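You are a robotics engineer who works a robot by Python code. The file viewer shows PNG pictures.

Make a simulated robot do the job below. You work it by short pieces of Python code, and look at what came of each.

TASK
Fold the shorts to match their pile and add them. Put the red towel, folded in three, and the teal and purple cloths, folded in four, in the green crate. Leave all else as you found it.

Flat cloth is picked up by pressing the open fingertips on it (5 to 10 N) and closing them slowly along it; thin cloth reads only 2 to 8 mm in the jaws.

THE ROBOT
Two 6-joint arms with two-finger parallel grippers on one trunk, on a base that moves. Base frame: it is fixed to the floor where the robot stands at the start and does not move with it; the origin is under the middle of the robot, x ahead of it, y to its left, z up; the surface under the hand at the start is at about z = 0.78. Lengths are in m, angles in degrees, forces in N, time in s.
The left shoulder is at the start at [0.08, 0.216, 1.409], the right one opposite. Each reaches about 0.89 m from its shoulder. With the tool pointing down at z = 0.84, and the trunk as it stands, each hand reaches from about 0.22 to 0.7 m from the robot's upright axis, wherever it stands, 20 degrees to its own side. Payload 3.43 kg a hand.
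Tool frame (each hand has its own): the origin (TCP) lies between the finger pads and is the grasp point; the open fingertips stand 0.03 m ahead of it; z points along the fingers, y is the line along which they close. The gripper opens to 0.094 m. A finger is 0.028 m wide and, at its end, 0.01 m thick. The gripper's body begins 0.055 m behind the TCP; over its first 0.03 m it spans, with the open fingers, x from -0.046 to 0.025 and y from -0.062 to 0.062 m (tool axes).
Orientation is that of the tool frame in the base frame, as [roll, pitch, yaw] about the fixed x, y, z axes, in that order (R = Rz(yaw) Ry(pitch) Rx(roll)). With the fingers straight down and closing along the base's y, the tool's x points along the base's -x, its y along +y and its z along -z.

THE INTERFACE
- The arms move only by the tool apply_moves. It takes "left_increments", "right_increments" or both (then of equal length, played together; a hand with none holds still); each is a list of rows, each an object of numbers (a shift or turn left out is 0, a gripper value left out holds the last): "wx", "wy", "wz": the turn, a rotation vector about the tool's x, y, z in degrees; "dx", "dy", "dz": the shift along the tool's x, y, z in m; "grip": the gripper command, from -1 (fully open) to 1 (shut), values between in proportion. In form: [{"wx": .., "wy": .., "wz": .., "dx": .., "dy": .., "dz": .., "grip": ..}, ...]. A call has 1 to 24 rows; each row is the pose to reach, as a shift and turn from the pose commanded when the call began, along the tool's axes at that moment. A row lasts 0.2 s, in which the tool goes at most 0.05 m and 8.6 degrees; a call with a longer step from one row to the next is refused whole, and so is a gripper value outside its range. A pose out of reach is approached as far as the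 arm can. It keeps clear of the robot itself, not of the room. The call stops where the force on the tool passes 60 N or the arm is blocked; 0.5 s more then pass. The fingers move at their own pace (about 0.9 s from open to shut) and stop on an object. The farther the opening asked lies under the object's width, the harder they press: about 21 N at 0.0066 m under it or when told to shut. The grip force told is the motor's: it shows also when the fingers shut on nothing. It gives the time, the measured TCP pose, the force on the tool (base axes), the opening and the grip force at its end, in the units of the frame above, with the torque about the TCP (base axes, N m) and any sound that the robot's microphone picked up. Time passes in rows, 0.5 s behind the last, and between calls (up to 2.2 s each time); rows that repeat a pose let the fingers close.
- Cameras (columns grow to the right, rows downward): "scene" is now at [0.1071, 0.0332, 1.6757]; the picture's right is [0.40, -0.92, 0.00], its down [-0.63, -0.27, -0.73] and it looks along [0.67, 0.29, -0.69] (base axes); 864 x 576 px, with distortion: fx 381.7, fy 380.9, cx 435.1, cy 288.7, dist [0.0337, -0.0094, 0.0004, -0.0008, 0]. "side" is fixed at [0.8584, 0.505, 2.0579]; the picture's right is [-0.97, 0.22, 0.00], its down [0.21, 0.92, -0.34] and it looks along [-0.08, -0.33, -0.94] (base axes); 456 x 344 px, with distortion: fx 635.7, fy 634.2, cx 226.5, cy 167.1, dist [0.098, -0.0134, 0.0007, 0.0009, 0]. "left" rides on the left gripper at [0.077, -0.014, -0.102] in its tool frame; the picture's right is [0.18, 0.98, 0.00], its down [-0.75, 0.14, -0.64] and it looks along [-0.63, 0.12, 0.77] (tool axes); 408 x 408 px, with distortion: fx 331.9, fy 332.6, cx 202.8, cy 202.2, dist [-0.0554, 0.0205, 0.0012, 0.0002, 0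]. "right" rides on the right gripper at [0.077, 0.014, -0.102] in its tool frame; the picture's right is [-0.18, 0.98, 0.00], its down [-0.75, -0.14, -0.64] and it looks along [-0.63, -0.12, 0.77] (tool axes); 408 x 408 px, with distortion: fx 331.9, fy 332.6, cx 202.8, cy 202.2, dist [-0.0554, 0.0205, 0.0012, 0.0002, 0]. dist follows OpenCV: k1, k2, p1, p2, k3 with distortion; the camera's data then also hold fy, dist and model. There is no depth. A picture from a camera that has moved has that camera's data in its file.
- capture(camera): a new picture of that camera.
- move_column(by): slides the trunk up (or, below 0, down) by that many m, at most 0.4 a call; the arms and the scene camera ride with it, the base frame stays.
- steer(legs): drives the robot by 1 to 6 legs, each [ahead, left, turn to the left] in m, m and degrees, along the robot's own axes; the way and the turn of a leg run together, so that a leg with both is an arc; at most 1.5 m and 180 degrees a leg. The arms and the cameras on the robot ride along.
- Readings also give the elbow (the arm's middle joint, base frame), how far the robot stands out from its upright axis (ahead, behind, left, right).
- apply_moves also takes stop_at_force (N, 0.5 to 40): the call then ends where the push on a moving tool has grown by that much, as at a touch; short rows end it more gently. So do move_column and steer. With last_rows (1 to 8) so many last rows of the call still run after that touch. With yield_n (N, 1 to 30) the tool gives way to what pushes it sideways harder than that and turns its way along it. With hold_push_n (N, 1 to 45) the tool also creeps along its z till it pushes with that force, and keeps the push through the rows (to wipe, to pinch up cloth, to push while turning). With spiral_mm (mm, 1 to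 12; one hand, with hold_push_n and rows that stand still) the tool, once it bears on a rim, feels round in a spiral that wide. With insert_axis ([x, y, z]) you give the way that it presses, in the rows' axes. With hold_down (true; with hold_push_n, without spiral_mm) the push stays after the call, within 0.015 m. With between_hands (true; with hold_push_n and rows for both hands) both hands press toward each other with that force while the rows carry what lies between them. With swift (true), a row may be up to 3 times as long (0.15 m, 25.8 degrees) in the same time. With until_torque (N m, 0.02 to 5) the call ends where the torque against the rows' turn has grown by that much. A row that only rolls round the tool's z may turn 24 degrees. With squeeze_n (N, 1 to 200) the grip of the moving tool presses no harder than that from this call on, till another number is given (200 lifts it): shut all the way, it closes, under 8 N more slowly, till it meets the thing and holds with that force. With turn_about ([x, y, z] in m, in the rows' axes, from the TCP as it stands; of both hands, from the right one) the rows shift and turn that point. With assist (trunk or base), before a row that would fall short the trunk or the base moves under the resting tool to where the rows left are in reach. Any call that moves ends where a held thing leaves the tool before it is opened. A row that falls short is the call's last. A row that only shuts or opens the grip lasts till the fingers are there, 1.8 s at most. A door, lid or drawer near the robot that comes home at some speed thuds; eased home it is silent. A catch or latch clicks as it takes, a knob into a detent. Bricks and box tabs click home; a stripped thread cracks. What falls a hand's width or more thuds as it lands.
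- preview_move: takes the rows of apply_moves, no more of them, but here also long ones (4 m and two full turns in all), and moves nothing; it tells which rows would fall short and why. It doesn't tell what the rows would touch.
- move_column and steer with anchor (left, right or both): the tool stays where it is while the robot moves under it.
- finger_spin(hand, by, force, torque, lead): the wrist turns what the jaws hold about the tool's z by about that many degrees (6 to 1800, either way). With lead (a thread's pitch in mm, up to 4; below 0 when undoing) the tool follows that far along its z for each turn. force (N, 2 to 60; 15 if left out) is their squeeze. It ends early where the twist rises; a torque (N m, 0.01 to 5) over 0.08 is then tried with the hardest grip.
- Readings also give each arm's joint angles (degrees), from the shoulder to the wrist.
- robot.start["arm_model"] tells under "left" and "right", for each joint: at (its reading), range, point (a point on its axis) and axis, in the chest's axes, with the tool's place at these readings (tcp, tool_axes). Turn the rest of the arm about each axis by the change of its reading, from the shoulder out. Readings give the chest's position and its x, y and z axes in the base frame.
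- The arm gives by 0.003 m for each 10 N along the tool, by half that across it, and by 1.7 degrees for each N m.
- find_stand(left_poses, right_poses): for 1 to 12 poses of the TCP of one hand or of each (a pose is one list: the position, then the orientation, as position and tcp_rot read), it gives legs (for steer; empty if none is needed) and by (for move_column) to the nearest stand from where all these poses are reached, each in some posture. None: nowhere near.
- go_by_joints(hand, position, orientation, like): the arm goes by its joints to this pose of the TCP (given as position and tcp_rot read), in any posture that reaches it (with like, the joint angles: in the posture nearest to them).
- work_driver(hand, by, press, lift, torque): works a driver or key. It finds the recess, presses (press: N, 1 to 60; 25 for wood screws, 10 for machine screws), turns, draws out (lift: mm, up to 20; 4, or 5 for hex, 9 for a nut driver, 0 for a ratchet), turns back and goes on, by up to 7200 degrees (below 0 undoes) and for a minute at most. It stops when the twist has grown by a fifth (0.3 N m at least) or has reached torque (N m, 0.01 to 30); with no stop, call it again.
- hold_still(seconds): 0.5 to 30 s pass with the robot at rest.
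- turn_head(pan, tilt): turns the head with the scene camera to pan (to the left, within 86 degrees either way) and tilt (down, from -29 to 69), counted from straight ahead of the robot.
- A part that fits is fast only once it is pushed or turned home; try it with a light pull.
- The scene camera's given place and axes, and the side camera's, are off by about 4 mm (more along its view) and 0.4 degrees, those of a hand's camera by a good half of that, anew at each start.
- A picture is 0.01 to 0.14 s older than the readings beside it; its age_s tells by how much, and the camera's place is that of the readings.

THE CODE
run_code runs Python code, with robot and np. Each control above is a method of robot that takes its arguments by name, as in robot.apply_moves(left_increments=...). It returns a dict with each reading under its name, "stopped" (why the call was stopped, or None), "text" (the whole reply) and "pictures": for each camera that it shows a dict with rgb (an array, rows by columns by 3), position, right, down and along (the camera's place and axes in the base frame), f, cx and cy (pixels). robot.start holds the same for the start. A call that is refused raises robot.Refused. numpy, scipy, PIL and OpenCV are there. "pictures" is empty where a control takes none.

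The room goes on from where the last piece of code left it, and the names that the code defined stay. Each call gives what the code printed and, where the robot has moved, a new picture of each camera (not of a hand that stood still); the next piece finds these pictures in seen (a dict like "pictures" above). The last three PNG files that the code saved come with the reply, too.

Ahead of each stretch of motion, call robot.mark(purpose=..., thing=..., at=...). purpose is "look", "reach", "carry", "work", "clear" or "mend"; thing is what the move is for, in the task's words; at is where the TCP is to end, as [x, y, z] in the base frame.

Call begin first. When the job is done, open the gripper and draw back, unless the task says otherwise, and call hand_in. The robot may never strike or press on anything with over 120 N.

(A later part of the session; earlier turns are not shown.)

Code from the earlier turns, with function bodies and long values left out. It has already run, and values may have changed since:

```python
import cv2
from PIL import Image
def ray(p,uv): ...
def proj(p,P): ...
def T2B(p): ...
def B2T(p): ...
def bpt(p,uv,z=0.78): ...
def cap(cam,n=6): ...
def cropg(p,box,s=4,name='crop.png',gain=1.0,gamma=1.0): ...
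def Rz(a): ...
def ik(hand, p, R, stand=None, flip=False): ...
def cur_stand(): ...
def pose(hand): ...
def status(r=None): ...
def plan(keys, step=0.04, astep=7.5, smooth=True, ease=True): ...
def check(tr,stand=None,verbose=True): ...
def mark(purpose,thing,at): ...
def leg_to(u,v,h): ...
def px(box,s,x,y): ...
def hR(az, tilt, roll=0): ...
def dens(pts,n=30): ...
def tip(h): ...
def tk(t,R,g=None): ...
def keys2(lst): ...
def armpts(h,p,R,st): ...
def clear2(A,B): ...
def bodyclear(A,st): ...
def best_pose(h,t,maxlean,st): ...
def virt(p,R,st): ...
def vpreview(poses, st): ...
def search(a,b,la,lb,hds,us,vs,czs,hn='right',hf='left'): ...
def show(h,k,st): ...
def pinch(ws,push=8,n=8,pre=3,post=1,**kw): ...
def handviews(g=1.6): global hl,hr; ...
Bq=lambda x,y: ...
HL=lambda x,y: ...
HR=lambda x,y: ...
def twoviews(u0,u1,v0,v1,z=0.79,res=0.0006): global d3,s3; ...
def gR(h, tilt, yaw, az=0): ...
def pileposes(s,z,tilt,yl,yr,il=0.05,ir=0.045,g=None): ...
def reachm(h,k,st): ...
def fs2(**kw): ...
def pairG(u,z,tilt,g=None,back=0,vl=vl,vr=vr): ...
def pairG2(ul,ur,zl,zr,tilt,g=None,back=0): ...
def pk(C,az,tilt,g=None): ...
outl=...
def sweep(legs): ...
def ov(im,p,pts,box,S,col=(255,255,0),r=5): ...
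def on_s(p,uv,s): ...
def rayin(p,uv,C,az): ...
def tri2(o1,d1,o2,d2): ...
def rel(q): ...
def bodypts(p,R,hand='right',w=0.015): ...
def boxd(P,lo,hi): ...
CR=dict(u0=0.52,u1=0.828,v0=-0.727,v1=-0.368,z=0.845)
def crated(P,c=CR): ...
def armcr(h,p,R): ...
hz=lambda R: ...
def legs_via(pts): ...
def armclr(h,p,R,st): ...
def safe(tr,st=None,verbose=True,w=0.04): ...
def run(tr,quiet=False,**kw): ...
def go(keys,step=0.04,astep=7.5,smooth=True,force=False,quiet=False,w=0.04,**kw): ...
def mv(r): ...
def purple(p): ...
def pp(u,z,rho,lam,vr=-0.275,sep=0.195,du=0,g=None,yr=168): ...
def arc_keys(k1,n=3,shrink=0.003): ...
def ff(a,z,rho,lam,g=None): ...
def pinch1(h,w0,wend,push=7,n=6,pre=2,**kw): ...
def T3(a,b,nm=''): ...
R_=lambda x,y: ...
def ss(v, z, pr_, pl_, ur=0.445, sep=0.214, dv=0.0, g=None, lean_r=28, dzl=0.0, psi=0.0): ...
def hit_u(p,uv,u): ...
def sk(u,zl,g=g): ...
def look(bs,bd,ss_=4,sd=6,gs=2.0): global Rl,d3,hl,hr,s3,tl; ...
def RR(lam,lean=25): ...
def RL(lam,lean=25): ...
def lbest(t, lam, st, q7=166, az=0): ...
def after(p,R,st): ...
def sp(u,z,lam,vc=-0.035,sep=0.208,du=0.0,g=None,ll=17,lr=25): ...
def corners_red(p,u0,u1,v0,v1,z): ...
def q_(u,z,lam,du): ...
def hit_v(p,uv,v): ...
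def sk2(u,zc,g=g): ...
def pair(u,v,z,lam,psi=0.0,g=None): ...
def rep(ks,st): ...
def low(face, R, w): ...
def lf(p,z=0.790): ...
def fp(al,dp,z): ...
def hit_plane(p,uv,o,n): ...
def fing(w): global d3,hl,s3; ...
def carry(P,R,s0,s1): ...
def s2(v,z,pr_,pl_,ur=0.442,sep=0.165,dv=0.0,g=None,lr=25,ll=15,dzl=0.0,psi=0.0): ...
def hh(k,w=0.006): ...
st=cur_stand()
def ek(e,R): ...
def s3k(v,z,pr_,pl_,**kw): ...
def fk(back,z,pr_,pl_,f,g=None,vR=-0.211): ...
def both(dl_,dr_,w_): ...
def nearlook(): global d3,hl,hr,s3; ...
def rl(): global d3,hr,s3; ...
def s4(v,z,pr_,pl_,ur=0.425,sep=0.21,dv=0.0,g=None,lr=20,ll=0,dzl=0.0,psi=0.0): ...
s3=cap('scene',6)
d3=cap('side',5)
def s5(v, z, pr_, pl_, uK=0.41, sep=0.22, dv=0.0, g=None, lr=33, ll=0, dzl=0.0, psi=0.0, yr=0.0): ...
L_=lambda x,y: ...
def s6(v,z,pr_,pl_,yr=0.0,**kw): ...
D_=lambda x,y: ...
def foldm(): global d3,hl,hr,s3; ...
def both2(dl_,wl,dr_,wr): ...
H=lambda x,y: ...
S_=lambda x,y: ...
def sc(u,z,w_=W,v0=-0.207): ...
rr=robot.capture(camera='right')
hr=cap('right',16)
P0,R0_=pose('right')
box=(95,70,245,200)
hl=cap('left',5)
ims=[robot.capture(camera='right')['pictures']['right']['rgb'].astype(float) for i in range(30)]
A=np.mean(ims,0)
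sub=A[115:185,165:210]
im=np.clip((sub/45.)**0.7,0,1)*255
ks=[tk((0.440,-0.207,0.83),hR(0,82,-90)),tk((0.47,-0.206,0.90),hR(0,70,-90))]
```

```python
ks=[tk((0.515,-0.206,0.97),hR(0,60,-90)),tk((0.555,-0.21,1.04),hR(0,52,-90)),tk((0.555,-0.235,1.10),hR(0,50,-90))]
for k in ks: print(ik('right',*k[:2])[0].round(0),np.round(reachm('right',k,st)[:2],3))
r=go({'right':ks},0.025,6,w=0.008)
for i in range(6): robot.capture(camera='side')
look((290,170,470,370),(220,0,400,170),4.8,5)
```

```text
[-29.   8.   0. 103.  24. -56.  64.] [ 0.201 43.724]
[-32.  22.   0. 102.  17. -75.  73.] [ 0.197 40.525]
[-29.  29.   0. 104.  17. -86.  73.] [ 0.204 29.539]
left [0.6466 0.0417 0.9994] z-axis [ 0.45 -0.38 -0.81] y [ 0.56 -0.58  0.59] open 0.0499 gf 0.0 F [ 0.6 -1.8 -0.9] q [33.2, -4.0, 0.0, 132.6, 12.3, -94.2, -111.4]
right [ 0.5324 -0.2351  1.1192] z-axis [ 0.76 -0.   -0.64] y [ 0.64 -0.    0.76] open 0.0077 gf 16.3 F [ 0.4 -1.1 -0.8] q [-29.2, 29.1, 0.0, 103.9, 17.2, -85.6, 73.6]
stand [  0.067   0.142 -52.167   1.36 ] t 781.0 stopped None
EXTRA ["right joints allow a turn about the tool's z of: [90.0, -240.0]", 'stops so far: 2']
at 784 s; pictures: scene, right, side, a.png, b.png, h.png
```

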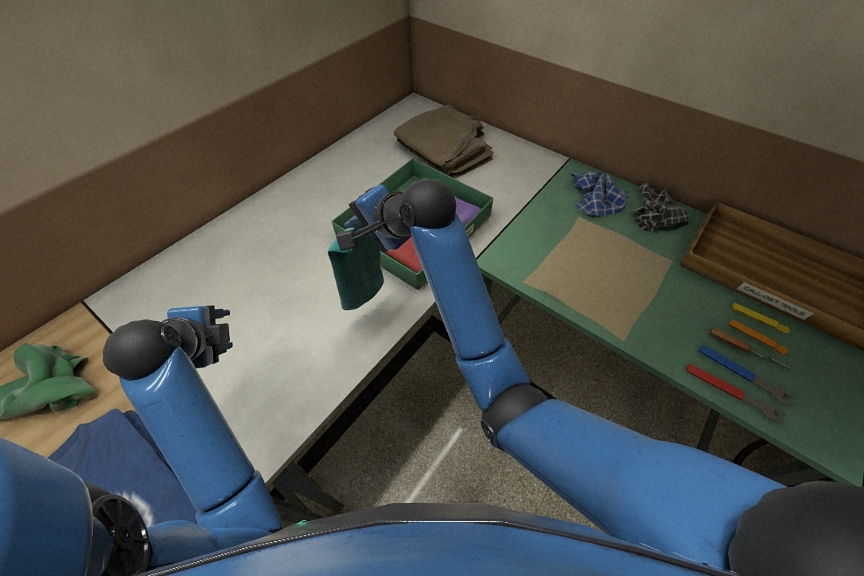

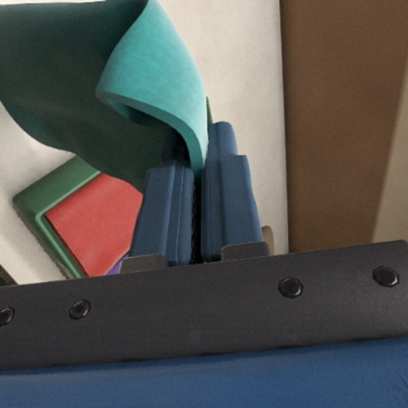

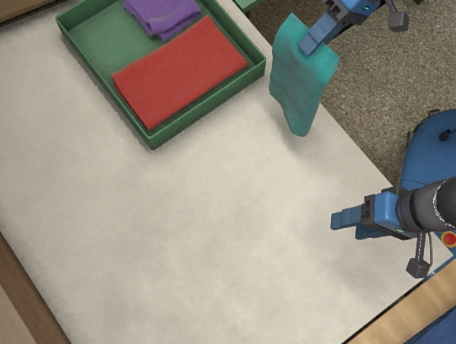

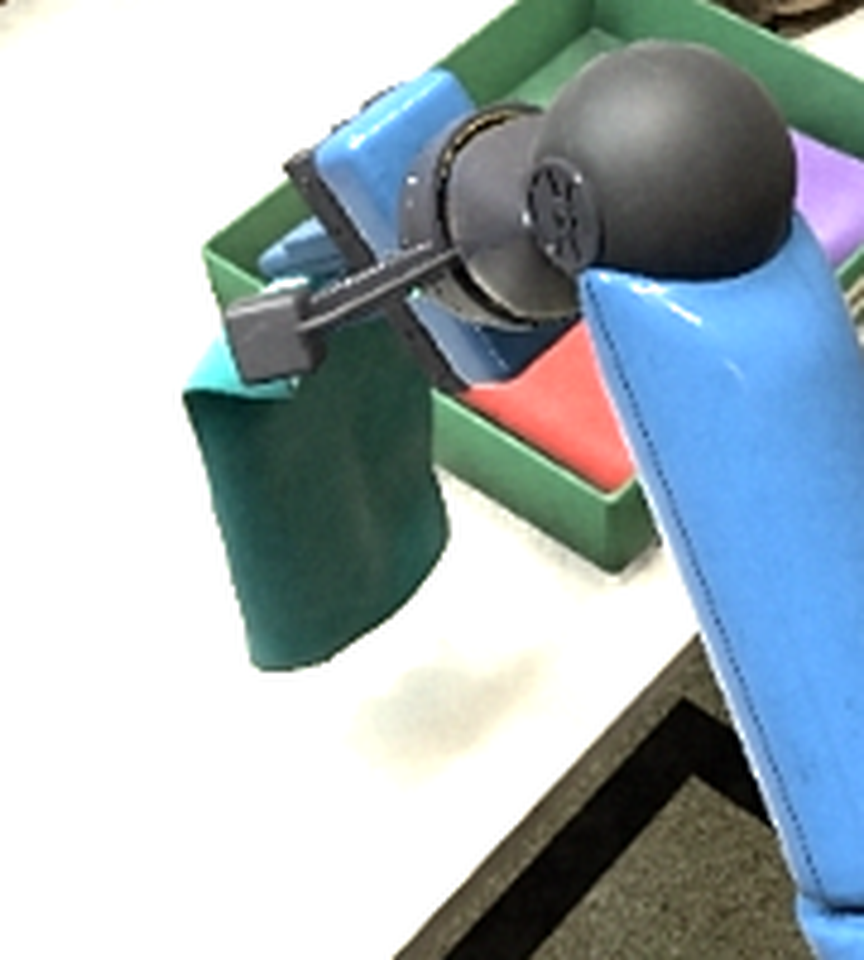

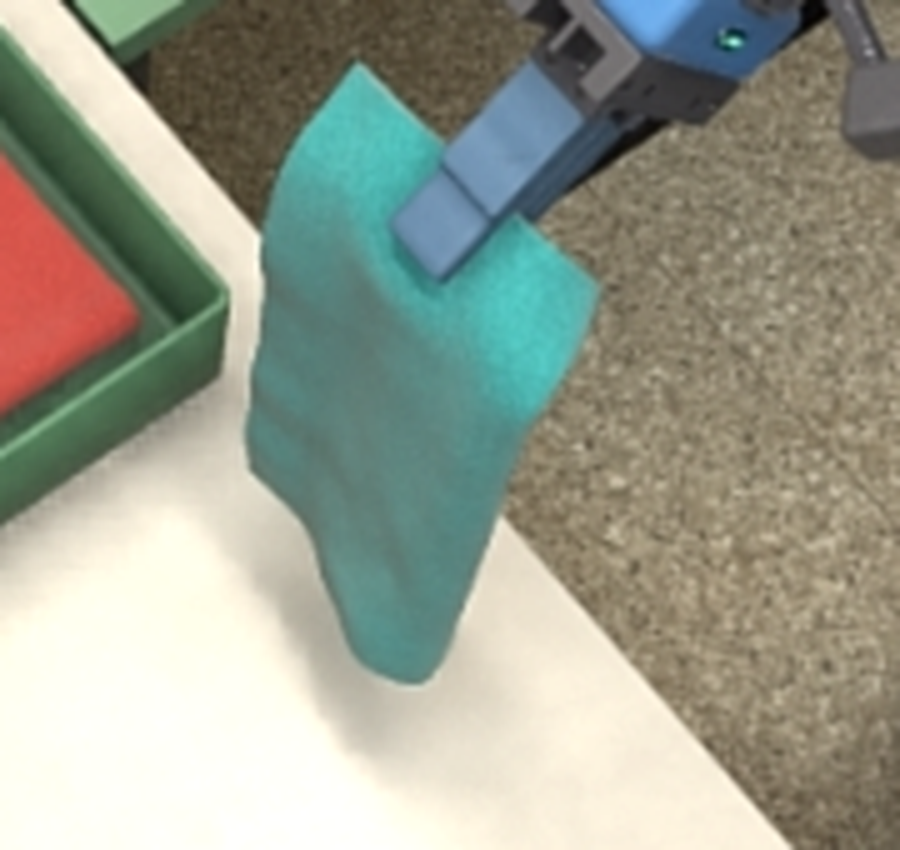

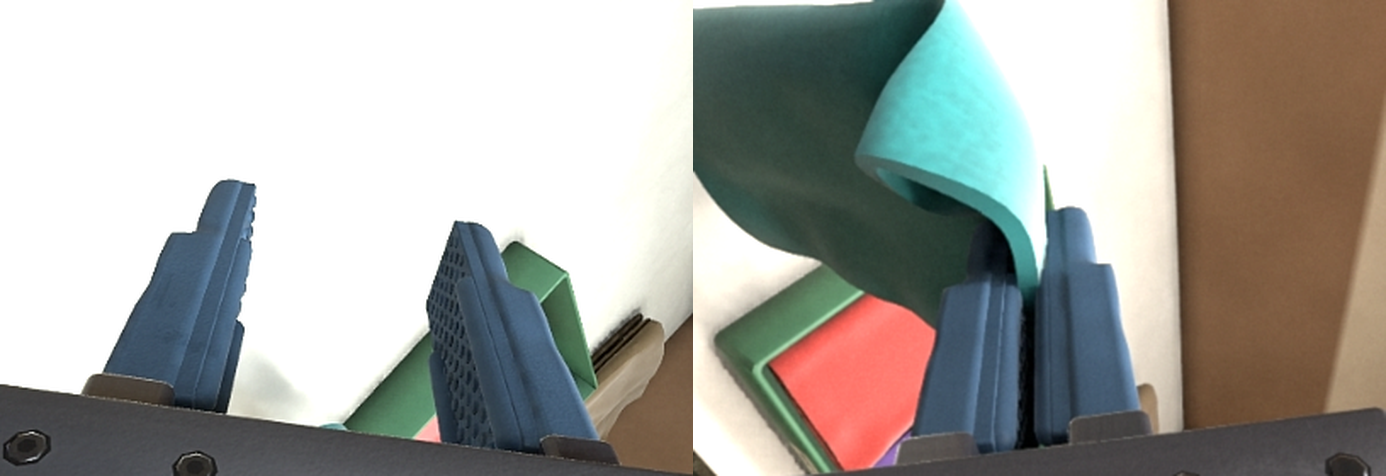

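```python
print(outl.min(0),outl.max(0))
def ck(u,z,tilt,v=-0.638,g=None,az=0): return tk((u,v,z),hR(az,tilt,-90),g)
seqc=[(0.795,1.09,45),(0.795,1.012,40),(0.755,0.985,36),(0.70,0.95,32),(0.66,0.90,26),(0.70,0.885,14),(0.74,0.85,4),(0.785,0.803,-3)]
for stt in [(0.236,-0.2,-40,1.36),(0.25,-0.2,-25,1.36),(0.25,-0.19,-15,1.36),(0.24,-0.2,-5,1.36),(0.22,-0.2,0,1.36),(0.27,-0.2,-30,1.36)]:
    lg=leg_to(*stt[:3]); print(stt,np.round(lg,3),sweep([lg])[0])
    print('   reach',[round(float(reachm('right',ck(*a),stt)[0]),3) for a in seqc],'margin',[round(float(reachm('right',ck(*a),stt)[1])) for a in seqc],'arm',round(min(armclr('right',*ck(*a)[:2],stt)[0] for a in seqc),3))
    print('   carried tip',carry(tip('right'),np.eye(3),st,stt)[0].round(3),'left',carry(tip('left'),np.eye(3),st,stt)[0].round(3))
cropg(d3,(255,70,335,145),12,'b.png',1.8); cropg(s3,(320,235,395,320),11,'a.png',3.2)
```

```text
[-0.33 -0.28] [0.265 0.28 ]
(0.236, -0.2, -40, 1.36) [ 0.364 -0.116 12.167] [0.09  0.051 0.226 0.32 ]
   reach [0.153, 0.124, 0.141, 0.166, 0.164, 0.096, 0.016, -0.066] margin [29, 35, 31, 27, 26, 23, 33, -66] arm 0.195
   carried tip [ 0.793 -0.467  1.1  ] left [ 0.84  -0.185  0.975]
(0.25, -0.2, -25, 1.36) [ 0.36  -0.155 27.167] [0.05  0.051 0.212 0.32 ]
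   reach [0.222, 0.191, 0.207, 0.229, 0.223, 0.159, 0.081, -0.001] margin [21, 27, 24, 22, 22, 16, 19, -1] arm 0.195
   carried tip [ 0.857 -0.314  1.1  ] left [ 0.829 -0.03   0.975]
(0.25, -0.19, -15, 1.36) [ 0.342 -0.179 37.167] [0.051 0.05  0.212 0.33 ]
   reach [0.251, 0.219, 0.234, 0.253, 0.246, 0.186, 0.11, 0.029] margin [18, 24, 21, 19, 20, 13, 15, 27] arm 0.195
   carried tip [ 0.868 -0.196  1.1  ] left [0.791 0.078 0.975]
(0.24, -0.2, -5, 1.36) [ 0.324 -0.224 47.167] [0.055 0.059 0.222 0.32 ]
   reach [0.277, 0.244, 0.258, 0.275, 0.266, 0.209, 0.134, 0.053] margin [15, 22, 19, 18, 18, 12, 13, 22] arm 0.195
   carried tip [ 0.85  -0.099  1.1  ] left [0.726 0.158 0.975]
(0.22, -0.2, 0, 1.36) [ 0.298 -0.249 52.167] [0.072 0.066 0.242 0.32 ]
   reach [0.273, 0.241, 0.254, 0.271, 0.262, 0.205, 0.131, 0.05] margin [15, 22, 19, 17, 18, 12, 13, 22] arm 0.195
   carried tip [ 0.818 -0.046  1.1  ] left [0.673 0.199 0.975]
(0.27, -0.2, -30, 1.36) [ 0.38  -0.126 22.167] [0.052 0.047 0.192 0.32 ]
   reach [0.221, 0.19, 0.206, 0.228, 0.222, 0.158, 0.081, -0.002] margin [21, 27, 24, 22, 22, 16, 19, -1] arm 0.195
   carried tip [ 0.865 -0.366  1.1  ] left [ 0.862 -0.081  0.975]
at 784 s; pictures: b.png, a.png
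```

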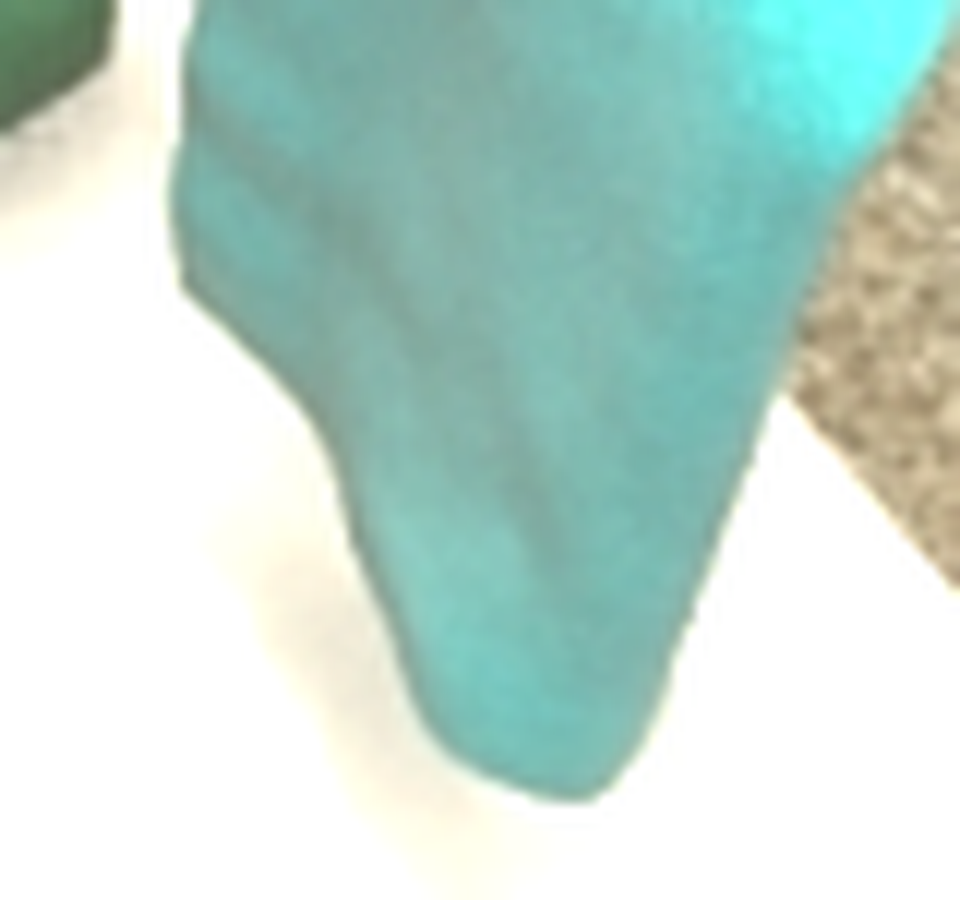

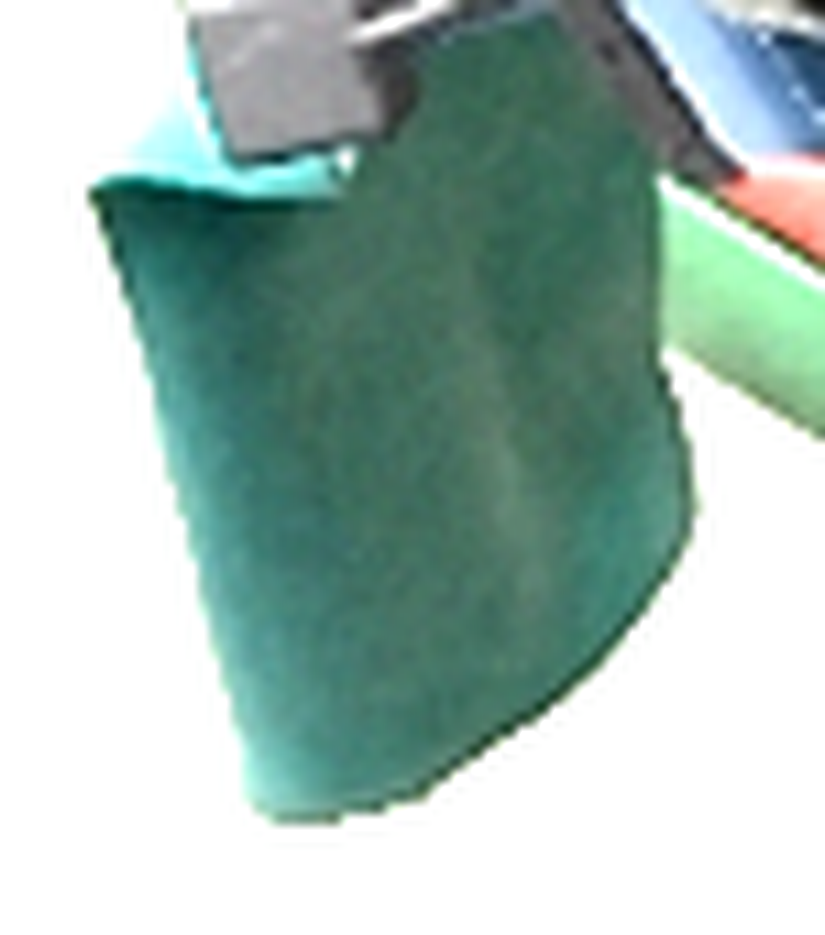

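```python
ST3=(0.245,-0.2,-14,1.36)
lg=leg_to(*ST3[:3]); print(sweep([lg]))
mark('carry','teal cloth, folded once, to the crate',ck(0.795,1.09,45)[0])
r=mv(robot.steer(legs=[lg])); status(r); st=cur_stand()
print(tip('right'),[round(float(reachm('right',ck(*a),st)[0]),3) for a in seqc])
```

```text
(array([0.045, 0.053, 0.217, 0.32 ]), array([  0.245,  -0.2  , -14.   ]))
left [0.7632 0.0842 0.9996] z-axis [ 0.59 -0.01 -0.81] y [ 0.8  -0.1   0.59] open 0.0499 gf 0.0 F [ 0.2 -1.6  0.3] q [33.2, -4.0, 0.0, 132.6, 12.3, -94.2, -111.4]
right [ 0.8483 -0.2028  1.1195] z-axis [ 0.6   0.48 -0.65] y [0.5  0.4  0.76] open 0.0077 gf 16.8 F [ 2.6 -2.5 -0.9] q [-29.3, 29.2, 0.0, 103.9, 17.1, -85.7, 73.7]
stand [  0.249  -0.201 -13.211   1.36 ] t 787.3 stopped None
EXTRA ['stops so far: 2']
[ 0.86616493 -0.18846196  1.10013627] [0.262, 0.229, 0.244, 0.263, 0.255, 0.195, 0.119, 0.037]
at 788 s; pictures: scene, right, left, side
```

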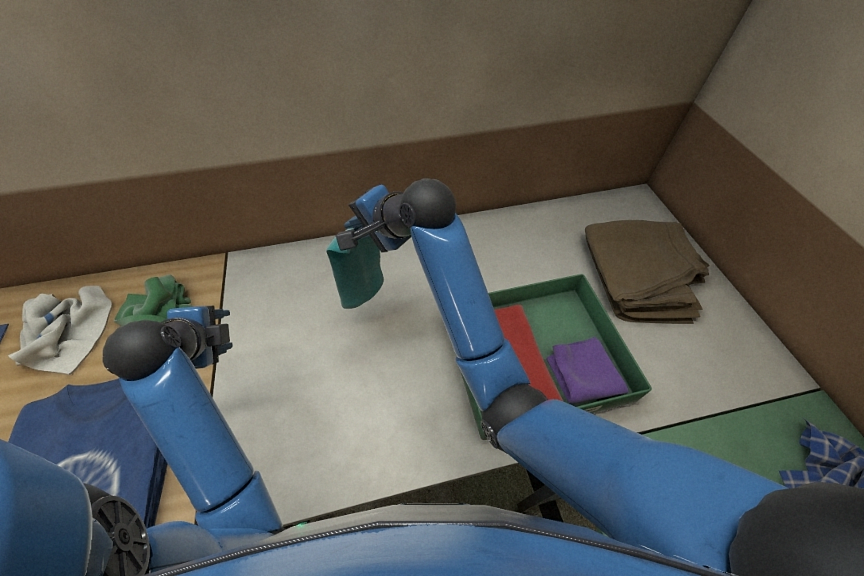

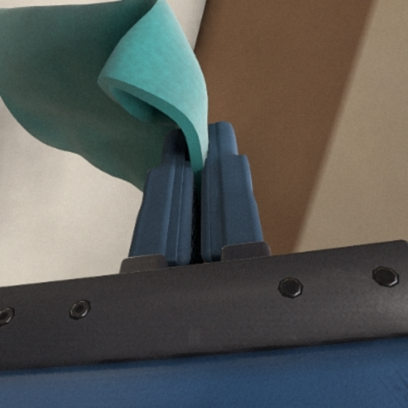

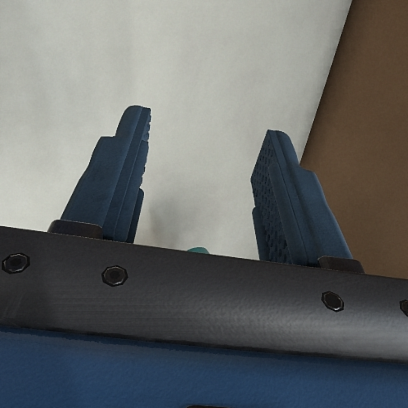

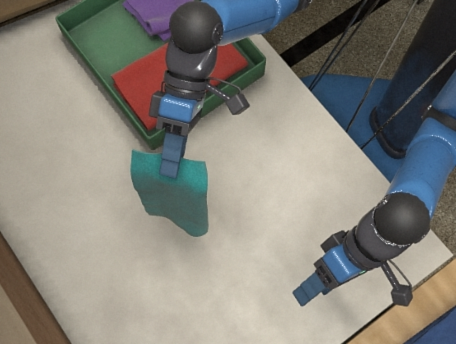

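```python
for i in range(4): robot.capture(camera='side')
twoviews(0.50,0.90,-0.80,-0.48,z=0.785,res=0.0005)
cropg(s3,(320,225,400,320),10,'a.png',3.0); cropg(d3,(120,135,220,245),9,'b.png',1.7)
print(CR)
```

```text
{'u0': 0.517, 'u1': 0.83, 'v0': -0.73, 'v1': -0.36, 'z': 0.845}
at 795 s; pictures: o.png, a.png, b.png
```

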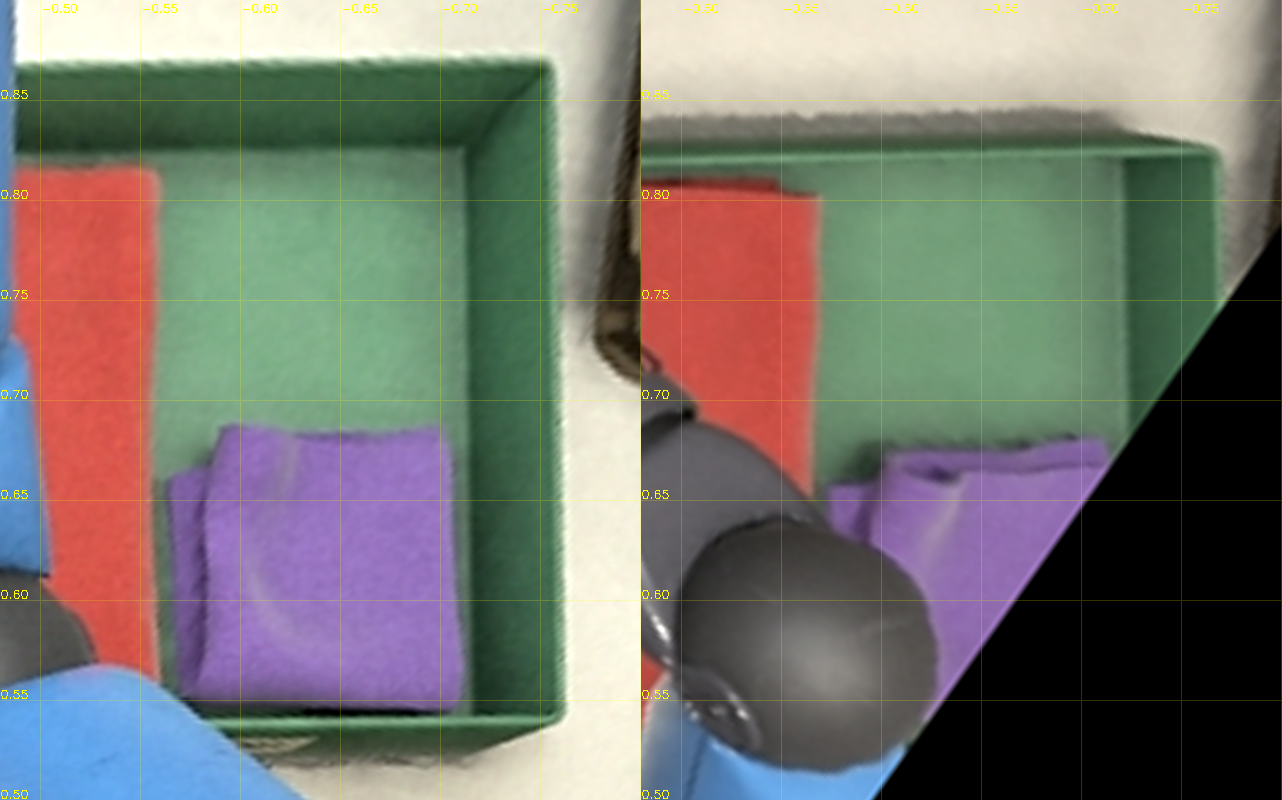

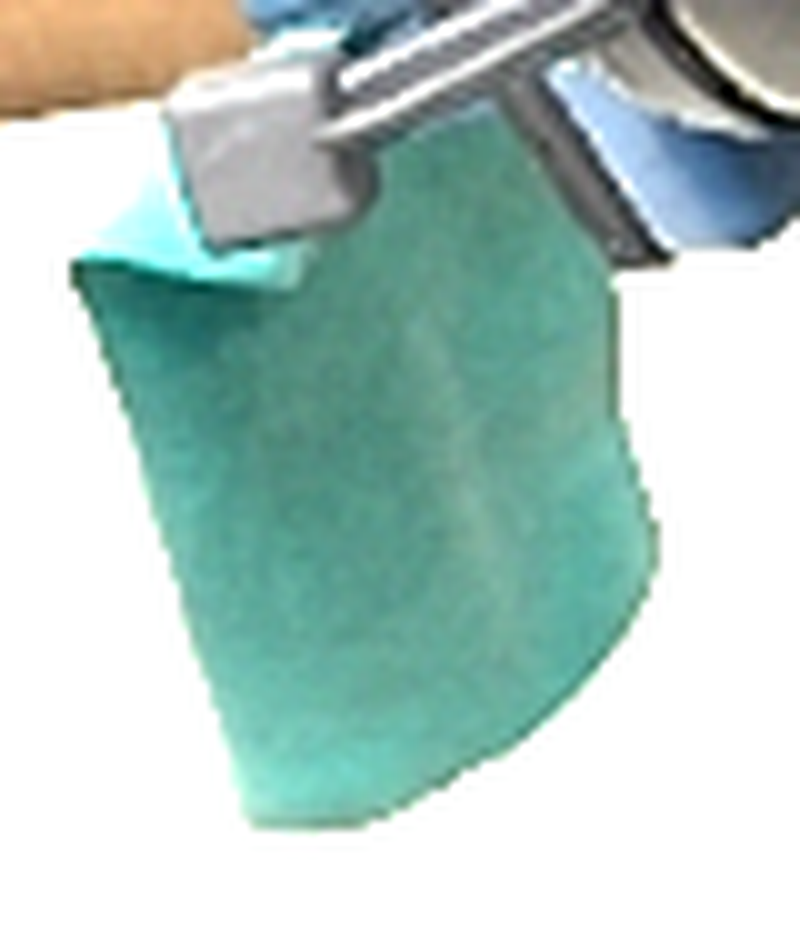

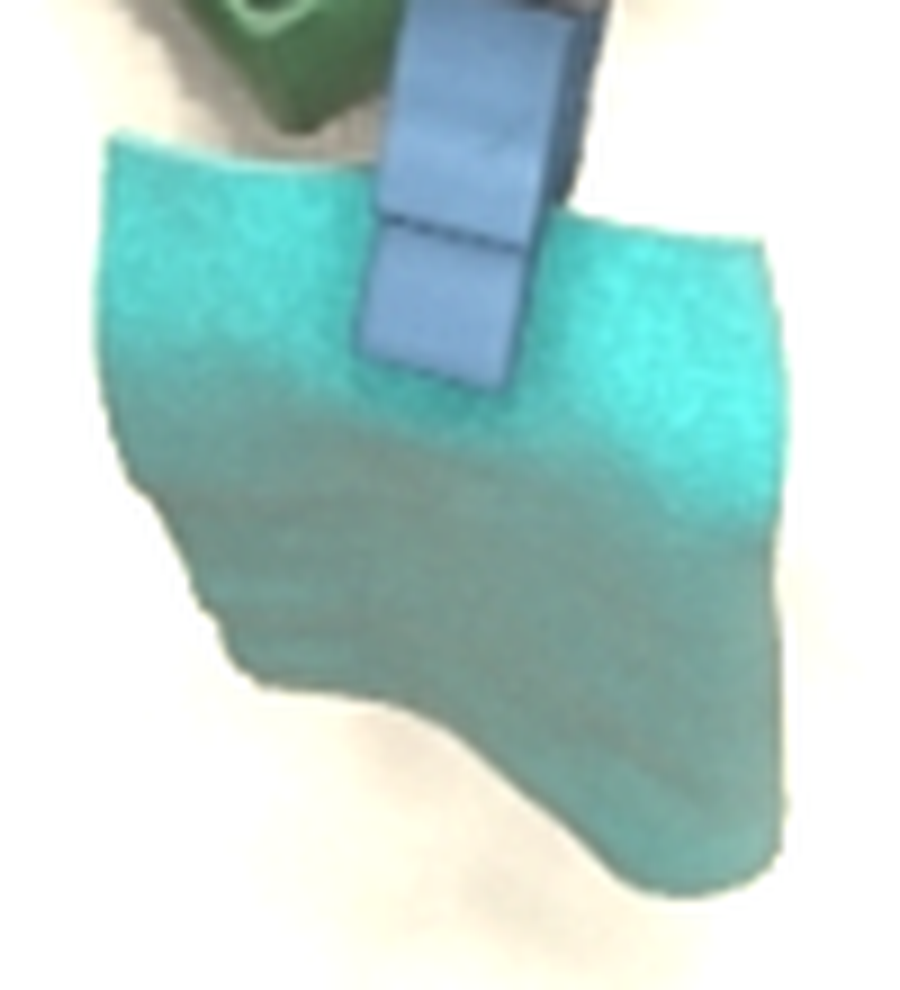

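```python
trr=tip('right'); Rr=pose('right')[1]; azr=np.degrees(np.arctan2(Rr[1,2],Rr[0,2])); M=Rz(azr); print(azr)
for z in (0.865,0.88):
    print(z,'side',[(M.T@(bpt(d3,px((120,135),9,*p),z)-trr)).round(3)[:2].tolist() for p in [(265,685),(440,720),(640,890),(720,890),(780,850)]])
    print(z,'scene',[(M.T@(bpt(s3,px((320,225),10,*p),z)-trr)).round(3)[:2].tolist() for p in [(250,825),(360,825),(520,745),(610,650),(655,550)]])
sil=np.array([px((320,225),10,*p) for p in dens([(75,265),(170,560),(250,825)],20)])
print([(M.T@(bpt(d3,px((120,135),9,*p),1.11)-trr)).round(3).tolist() for p in [(112,132),(370,170),(560,210),(762,242)]])
```

```text
38.599999999999994
0.865 side [[0.008, -0.062], [0.006, -0.023], [0.03, 0.029], [0.026, 0.045], [0.014, 0.055]]
0.865 scene [[0.028, 0.054], [0.008, 0.038], [-0.006, -0.001], [-0.004, -0.033], [0.008, -0.062]]
0.88 side [[0.012, -0.059], [0.009, -0.021], [0.034, 0.031], [0.029, 0.047], [0.017, 0.057]]
0.88 scene [[0.019, 0.059], [-0.001, 0.043], [-0.014, 0.005], [-0.012, -0.027], [-0.001, -0.055]]
[[-0.023, -0.071, 0.01], [-0.028, -0.025, 0.01], [-0.03, 0.01, 0.01], [-0.034, 0.046, 0.01]]
at 795 s; pictures: none, as the robot has not moved
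```

```python
VC=-0.636
ks=[tk((0.835,-0.42,1.11),hR(18,48,-90)),ck(0.788,1.10,44,v=VC+0.01),ck(0.785,1.07,42,v=VC),ck(0.785,1.035,40,v=VC)]
tr=plan({'right':ks},0.028,6); check(tr); safe(tr,w=0.008)
r=go({'right':ks},0.028,6,w=0.008)
for i in range(6): robot.capture(camera='side')
print(proj(s3,T2B([0.79,-0.636,0.9])))
look((470,170,680,420),(40,0,200,130),4,6)
```

```text
right rows 18 min margin 13.5 at 13 q [  14.   23.    0.  120.   22. -101.   72.] max dq 4 elbow zmin 1.03
right arm-crate 0.206 arm-table 0.255 body-crate 0.219 finger-crate 0.188 body-table 0.280 umax 0.880
arm-arm 0.334 hand-hand 0.214
left [0.7641 0.0834 0.9995] z-axis [ 0.59 -0.01 -0.81] y [ 0.8  -0.1   0.59] open 0.0499 gf 0.1 F [-1.8 -1.3  1.2] q [33.2, -4.0, 0.0, 132.6, 12.3, -94.2, -111.4]
right [ 0.7665 -0.6363  1.0575] z-axis [ 0.64 -0.   -0.77] y [0.77 0.   0.64] open 0.0076 gf 17.0 F [ 1.7 -0.5 -0.4] q [16.8, 18.7, 0.0, 113.5, 18.8, -96.1, 68.1]
stand [  0.25   -0.202 -13.216   1.36 ] t 799.8 stopped None
EXTRA ["right joints allow a turn about the tool's z of: [100.0, -240.0]", 'stops so far: 2']
[[565.45505314 279.74749305]]
at 801 s; pictures: scene, right, side, a.png, b.png, h.png
```

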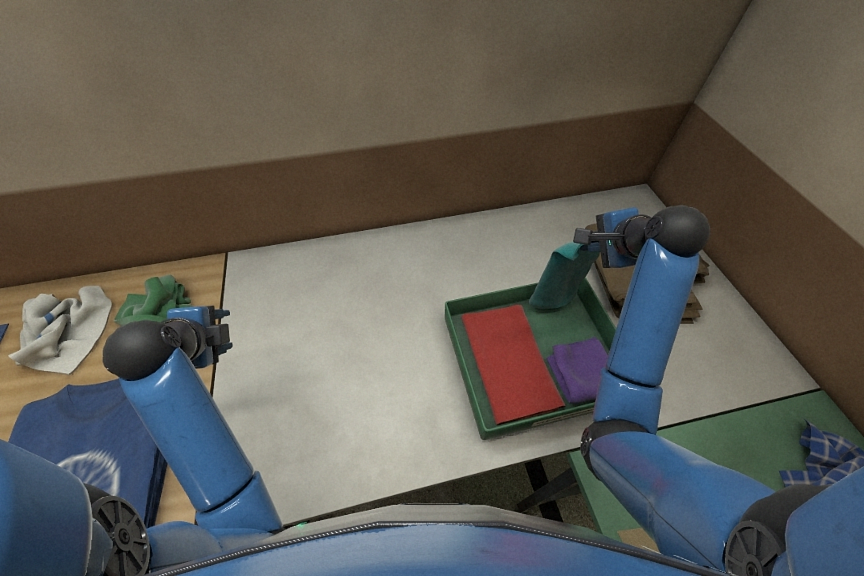

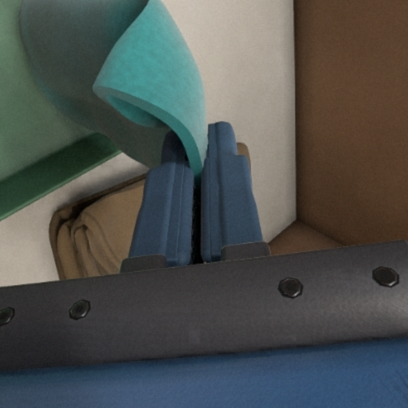

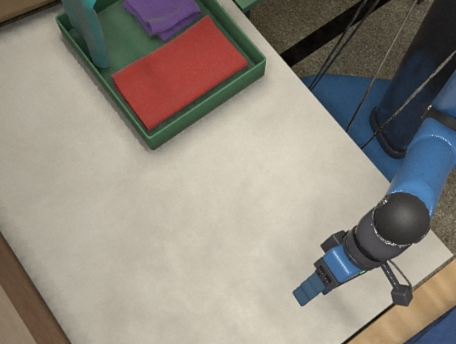

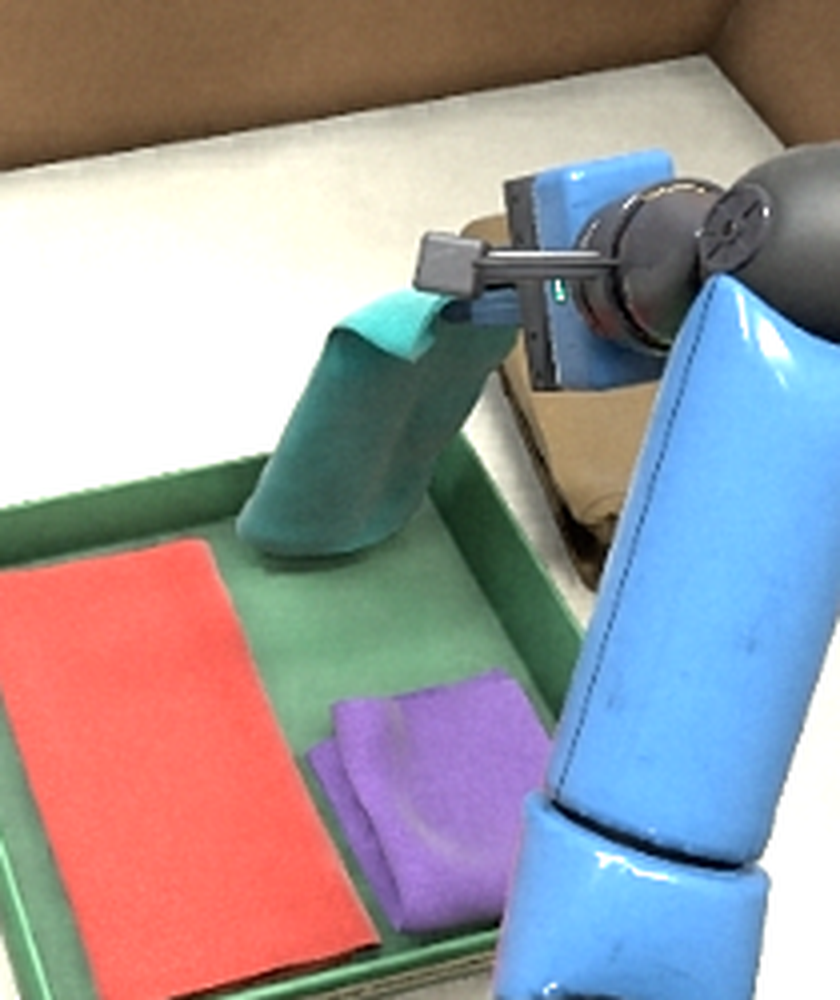

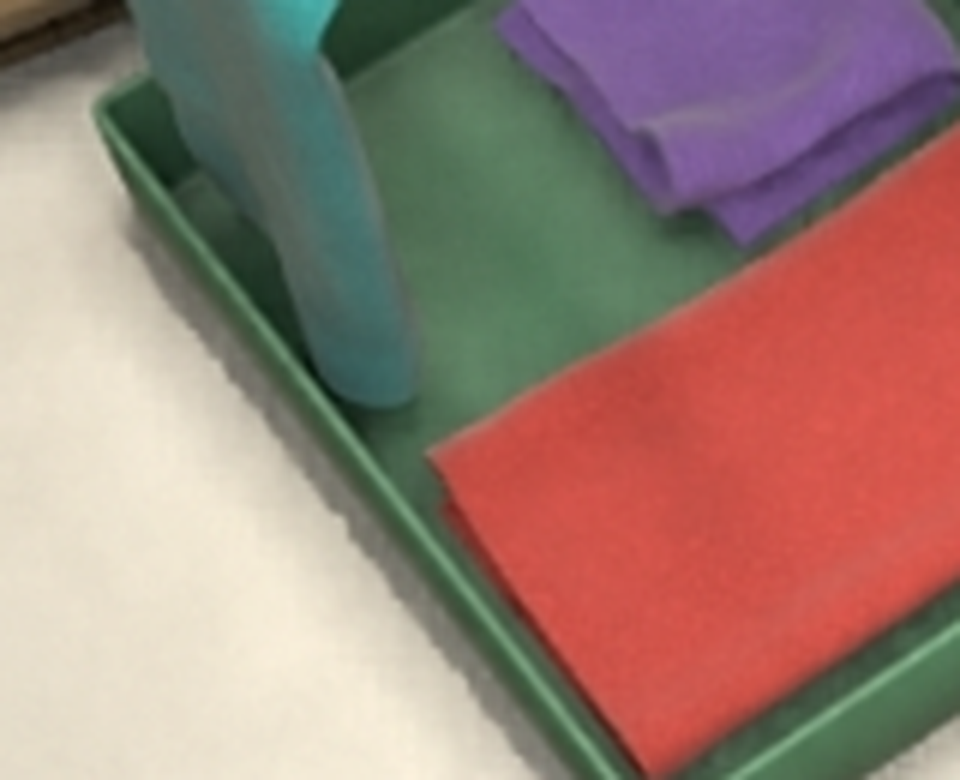

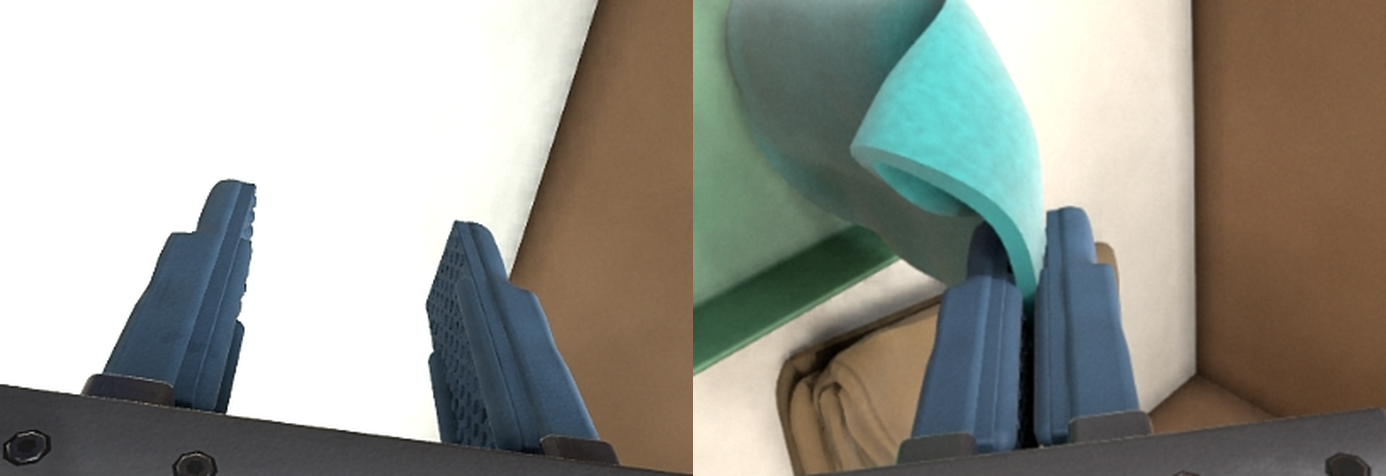

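```python
print(status())
print(tip('right'))
look((470,170,680,420),(40,0,200,130))
```

```text
left [0.7641 0.0834 0.9995] z-axis [ 0.59 -0.01 -0.81] y [ 0.8  -0.1   0.59] open 0.0499 gf 0.1 F [-1.8 -1.3  1.2] q [33.2, -4.0, 0.0, 132.6, 12.3, -94.2, -111.4]
right [ 0.7665 -0.6363  1.0575] z-axis [ 0.64 -0.   -0.77] y [0.77 0.   0.64] open 0.0076 gf 17.0 F [ 1.7 -0.5 -0.4] q [16.8, 18.7, 0.0, 113.5, 18.8, -96.1, 68.1]
stand [  0.25   -0.202 -13.216   1.36 ] t 799.8 stopped None
EXTRA ["right joints allow a turn about the tool's z of: [100.0, -240.0]", 'stops so far: 2']
None
[ 0.78570907 -0.6363235   1.03445153]
at 801 s; pictures: a.png, b.png, h.png
```

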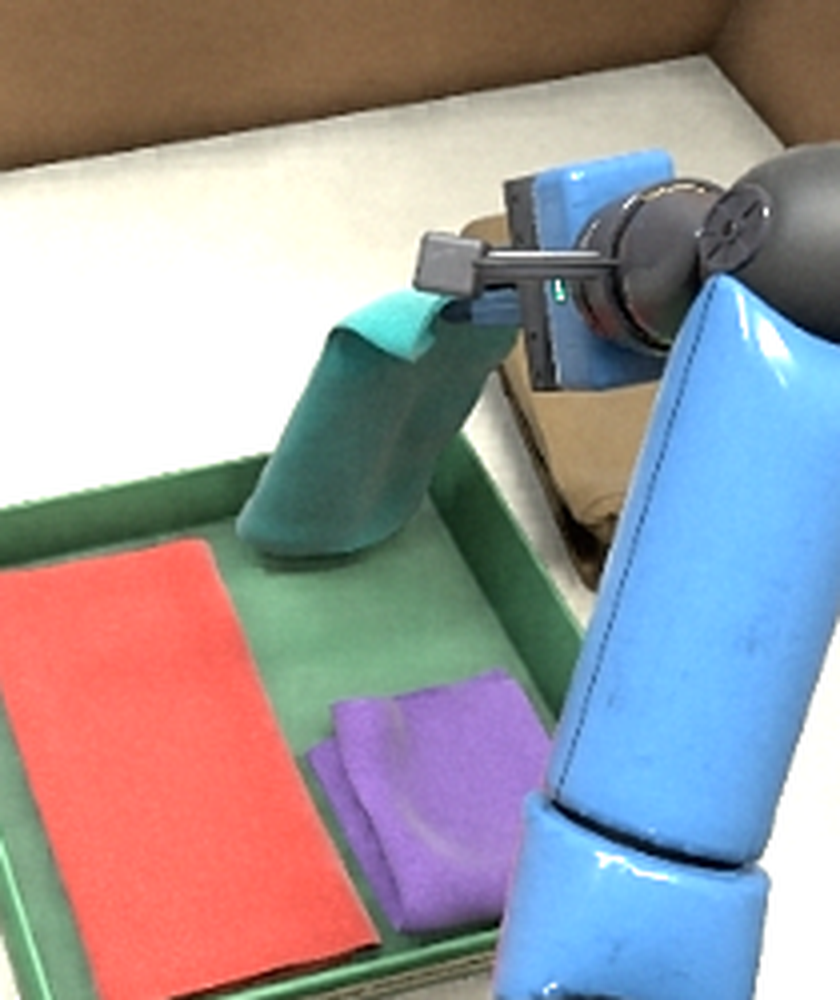

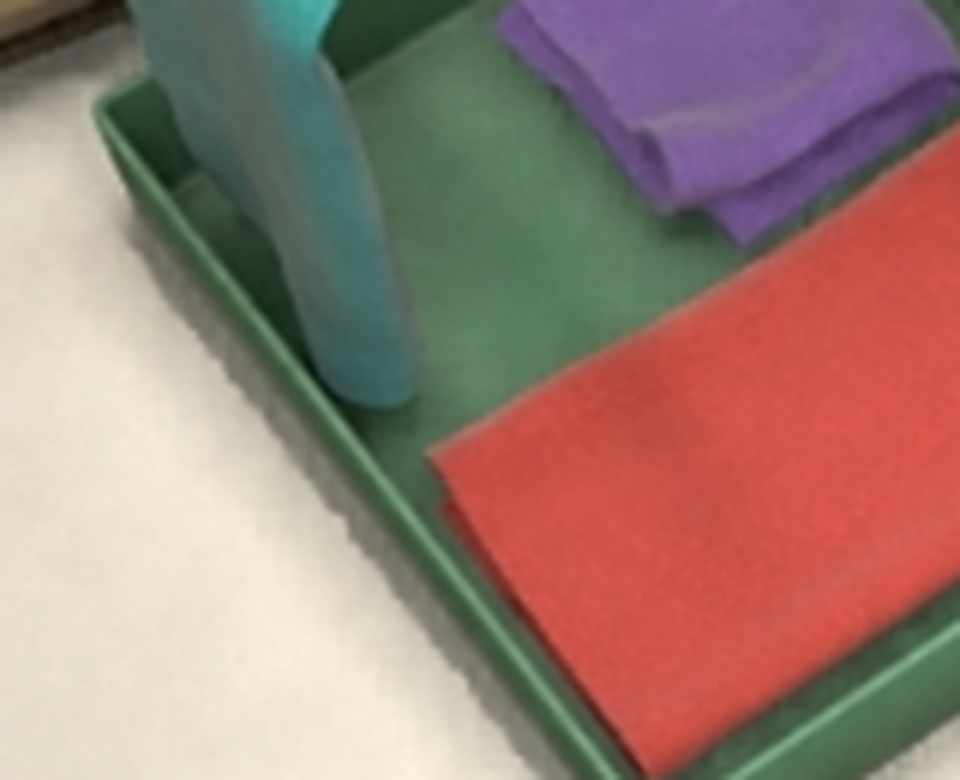

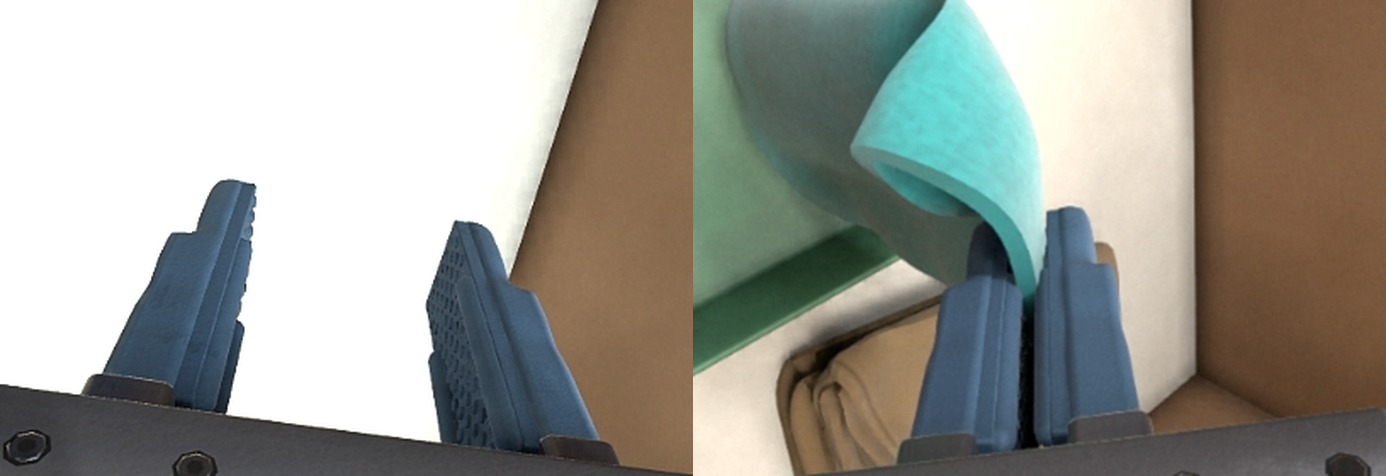

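```python
mark('work','teal cloth: lay it in the crate for its second fold',(0.70,VC,0.93))
keys=[ck(0.795,1.016,40,v=VC),ck(0.785,1.0,38,v=VC),ck(0.757,0.975,36,v=VC),ck(0.725,0.945,32,v=VC),ck(0.70,0.915,28,v=VC)]
tr=plan({'right':keys},0.015,4)
print(check(tr),safe(tr,w=0.01))
r=go({'right':keys},0.015,4,w=0.01)
print(tip('right'))
look((470,170,680,420),(40,0,200,130))
```

```text
right rows 11 min margin 20.7 at 9 q [ 20.   7.   0. 113.  15. -94.  61.] max dq 2 elbow zmin 1.00
right arm-crate 0.213 arm-table 0.250 body-crate 0.123 finger-crate 0.097 body-table 0.181 umax 0.806
arm-arm 0.432 hand-hand 0.571
True True
left [0.7641 0.0832 0.9994] z-axis [ 0.59 -0.01 -0.81] y [ 0.8  -0.1   0.59] open 0.0499 gf 0.2 F [-1.8 -1.4  1.2] q [33.2, -4.0, 0.0, 132.6, 12.3, -94.2, -111.4]
right [ 0.6863 -0.6357  0.9411] z-axis [ 0.47  0.   -0.88] y [ 0.88 -0.    0.47] open 0.0076 gf 16.7 F [ 2.9 -2.4 -1. ] q [20.3, 6.0, 0.0, 112.3, 15.4, -94.0, 61.0]
stand [  0.25   -0.202 -13.216   1.36 ] t 803.3 stopped None
EXTRA ["right joints allow a turn about the tool's z of: [110.0, -230.0]", 'stops so far: 2']
[ 0.70056135 -0.63557878  0.91468584]
at 804 s; pictures: scene, right, side, a.png, b.png, h.png
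```

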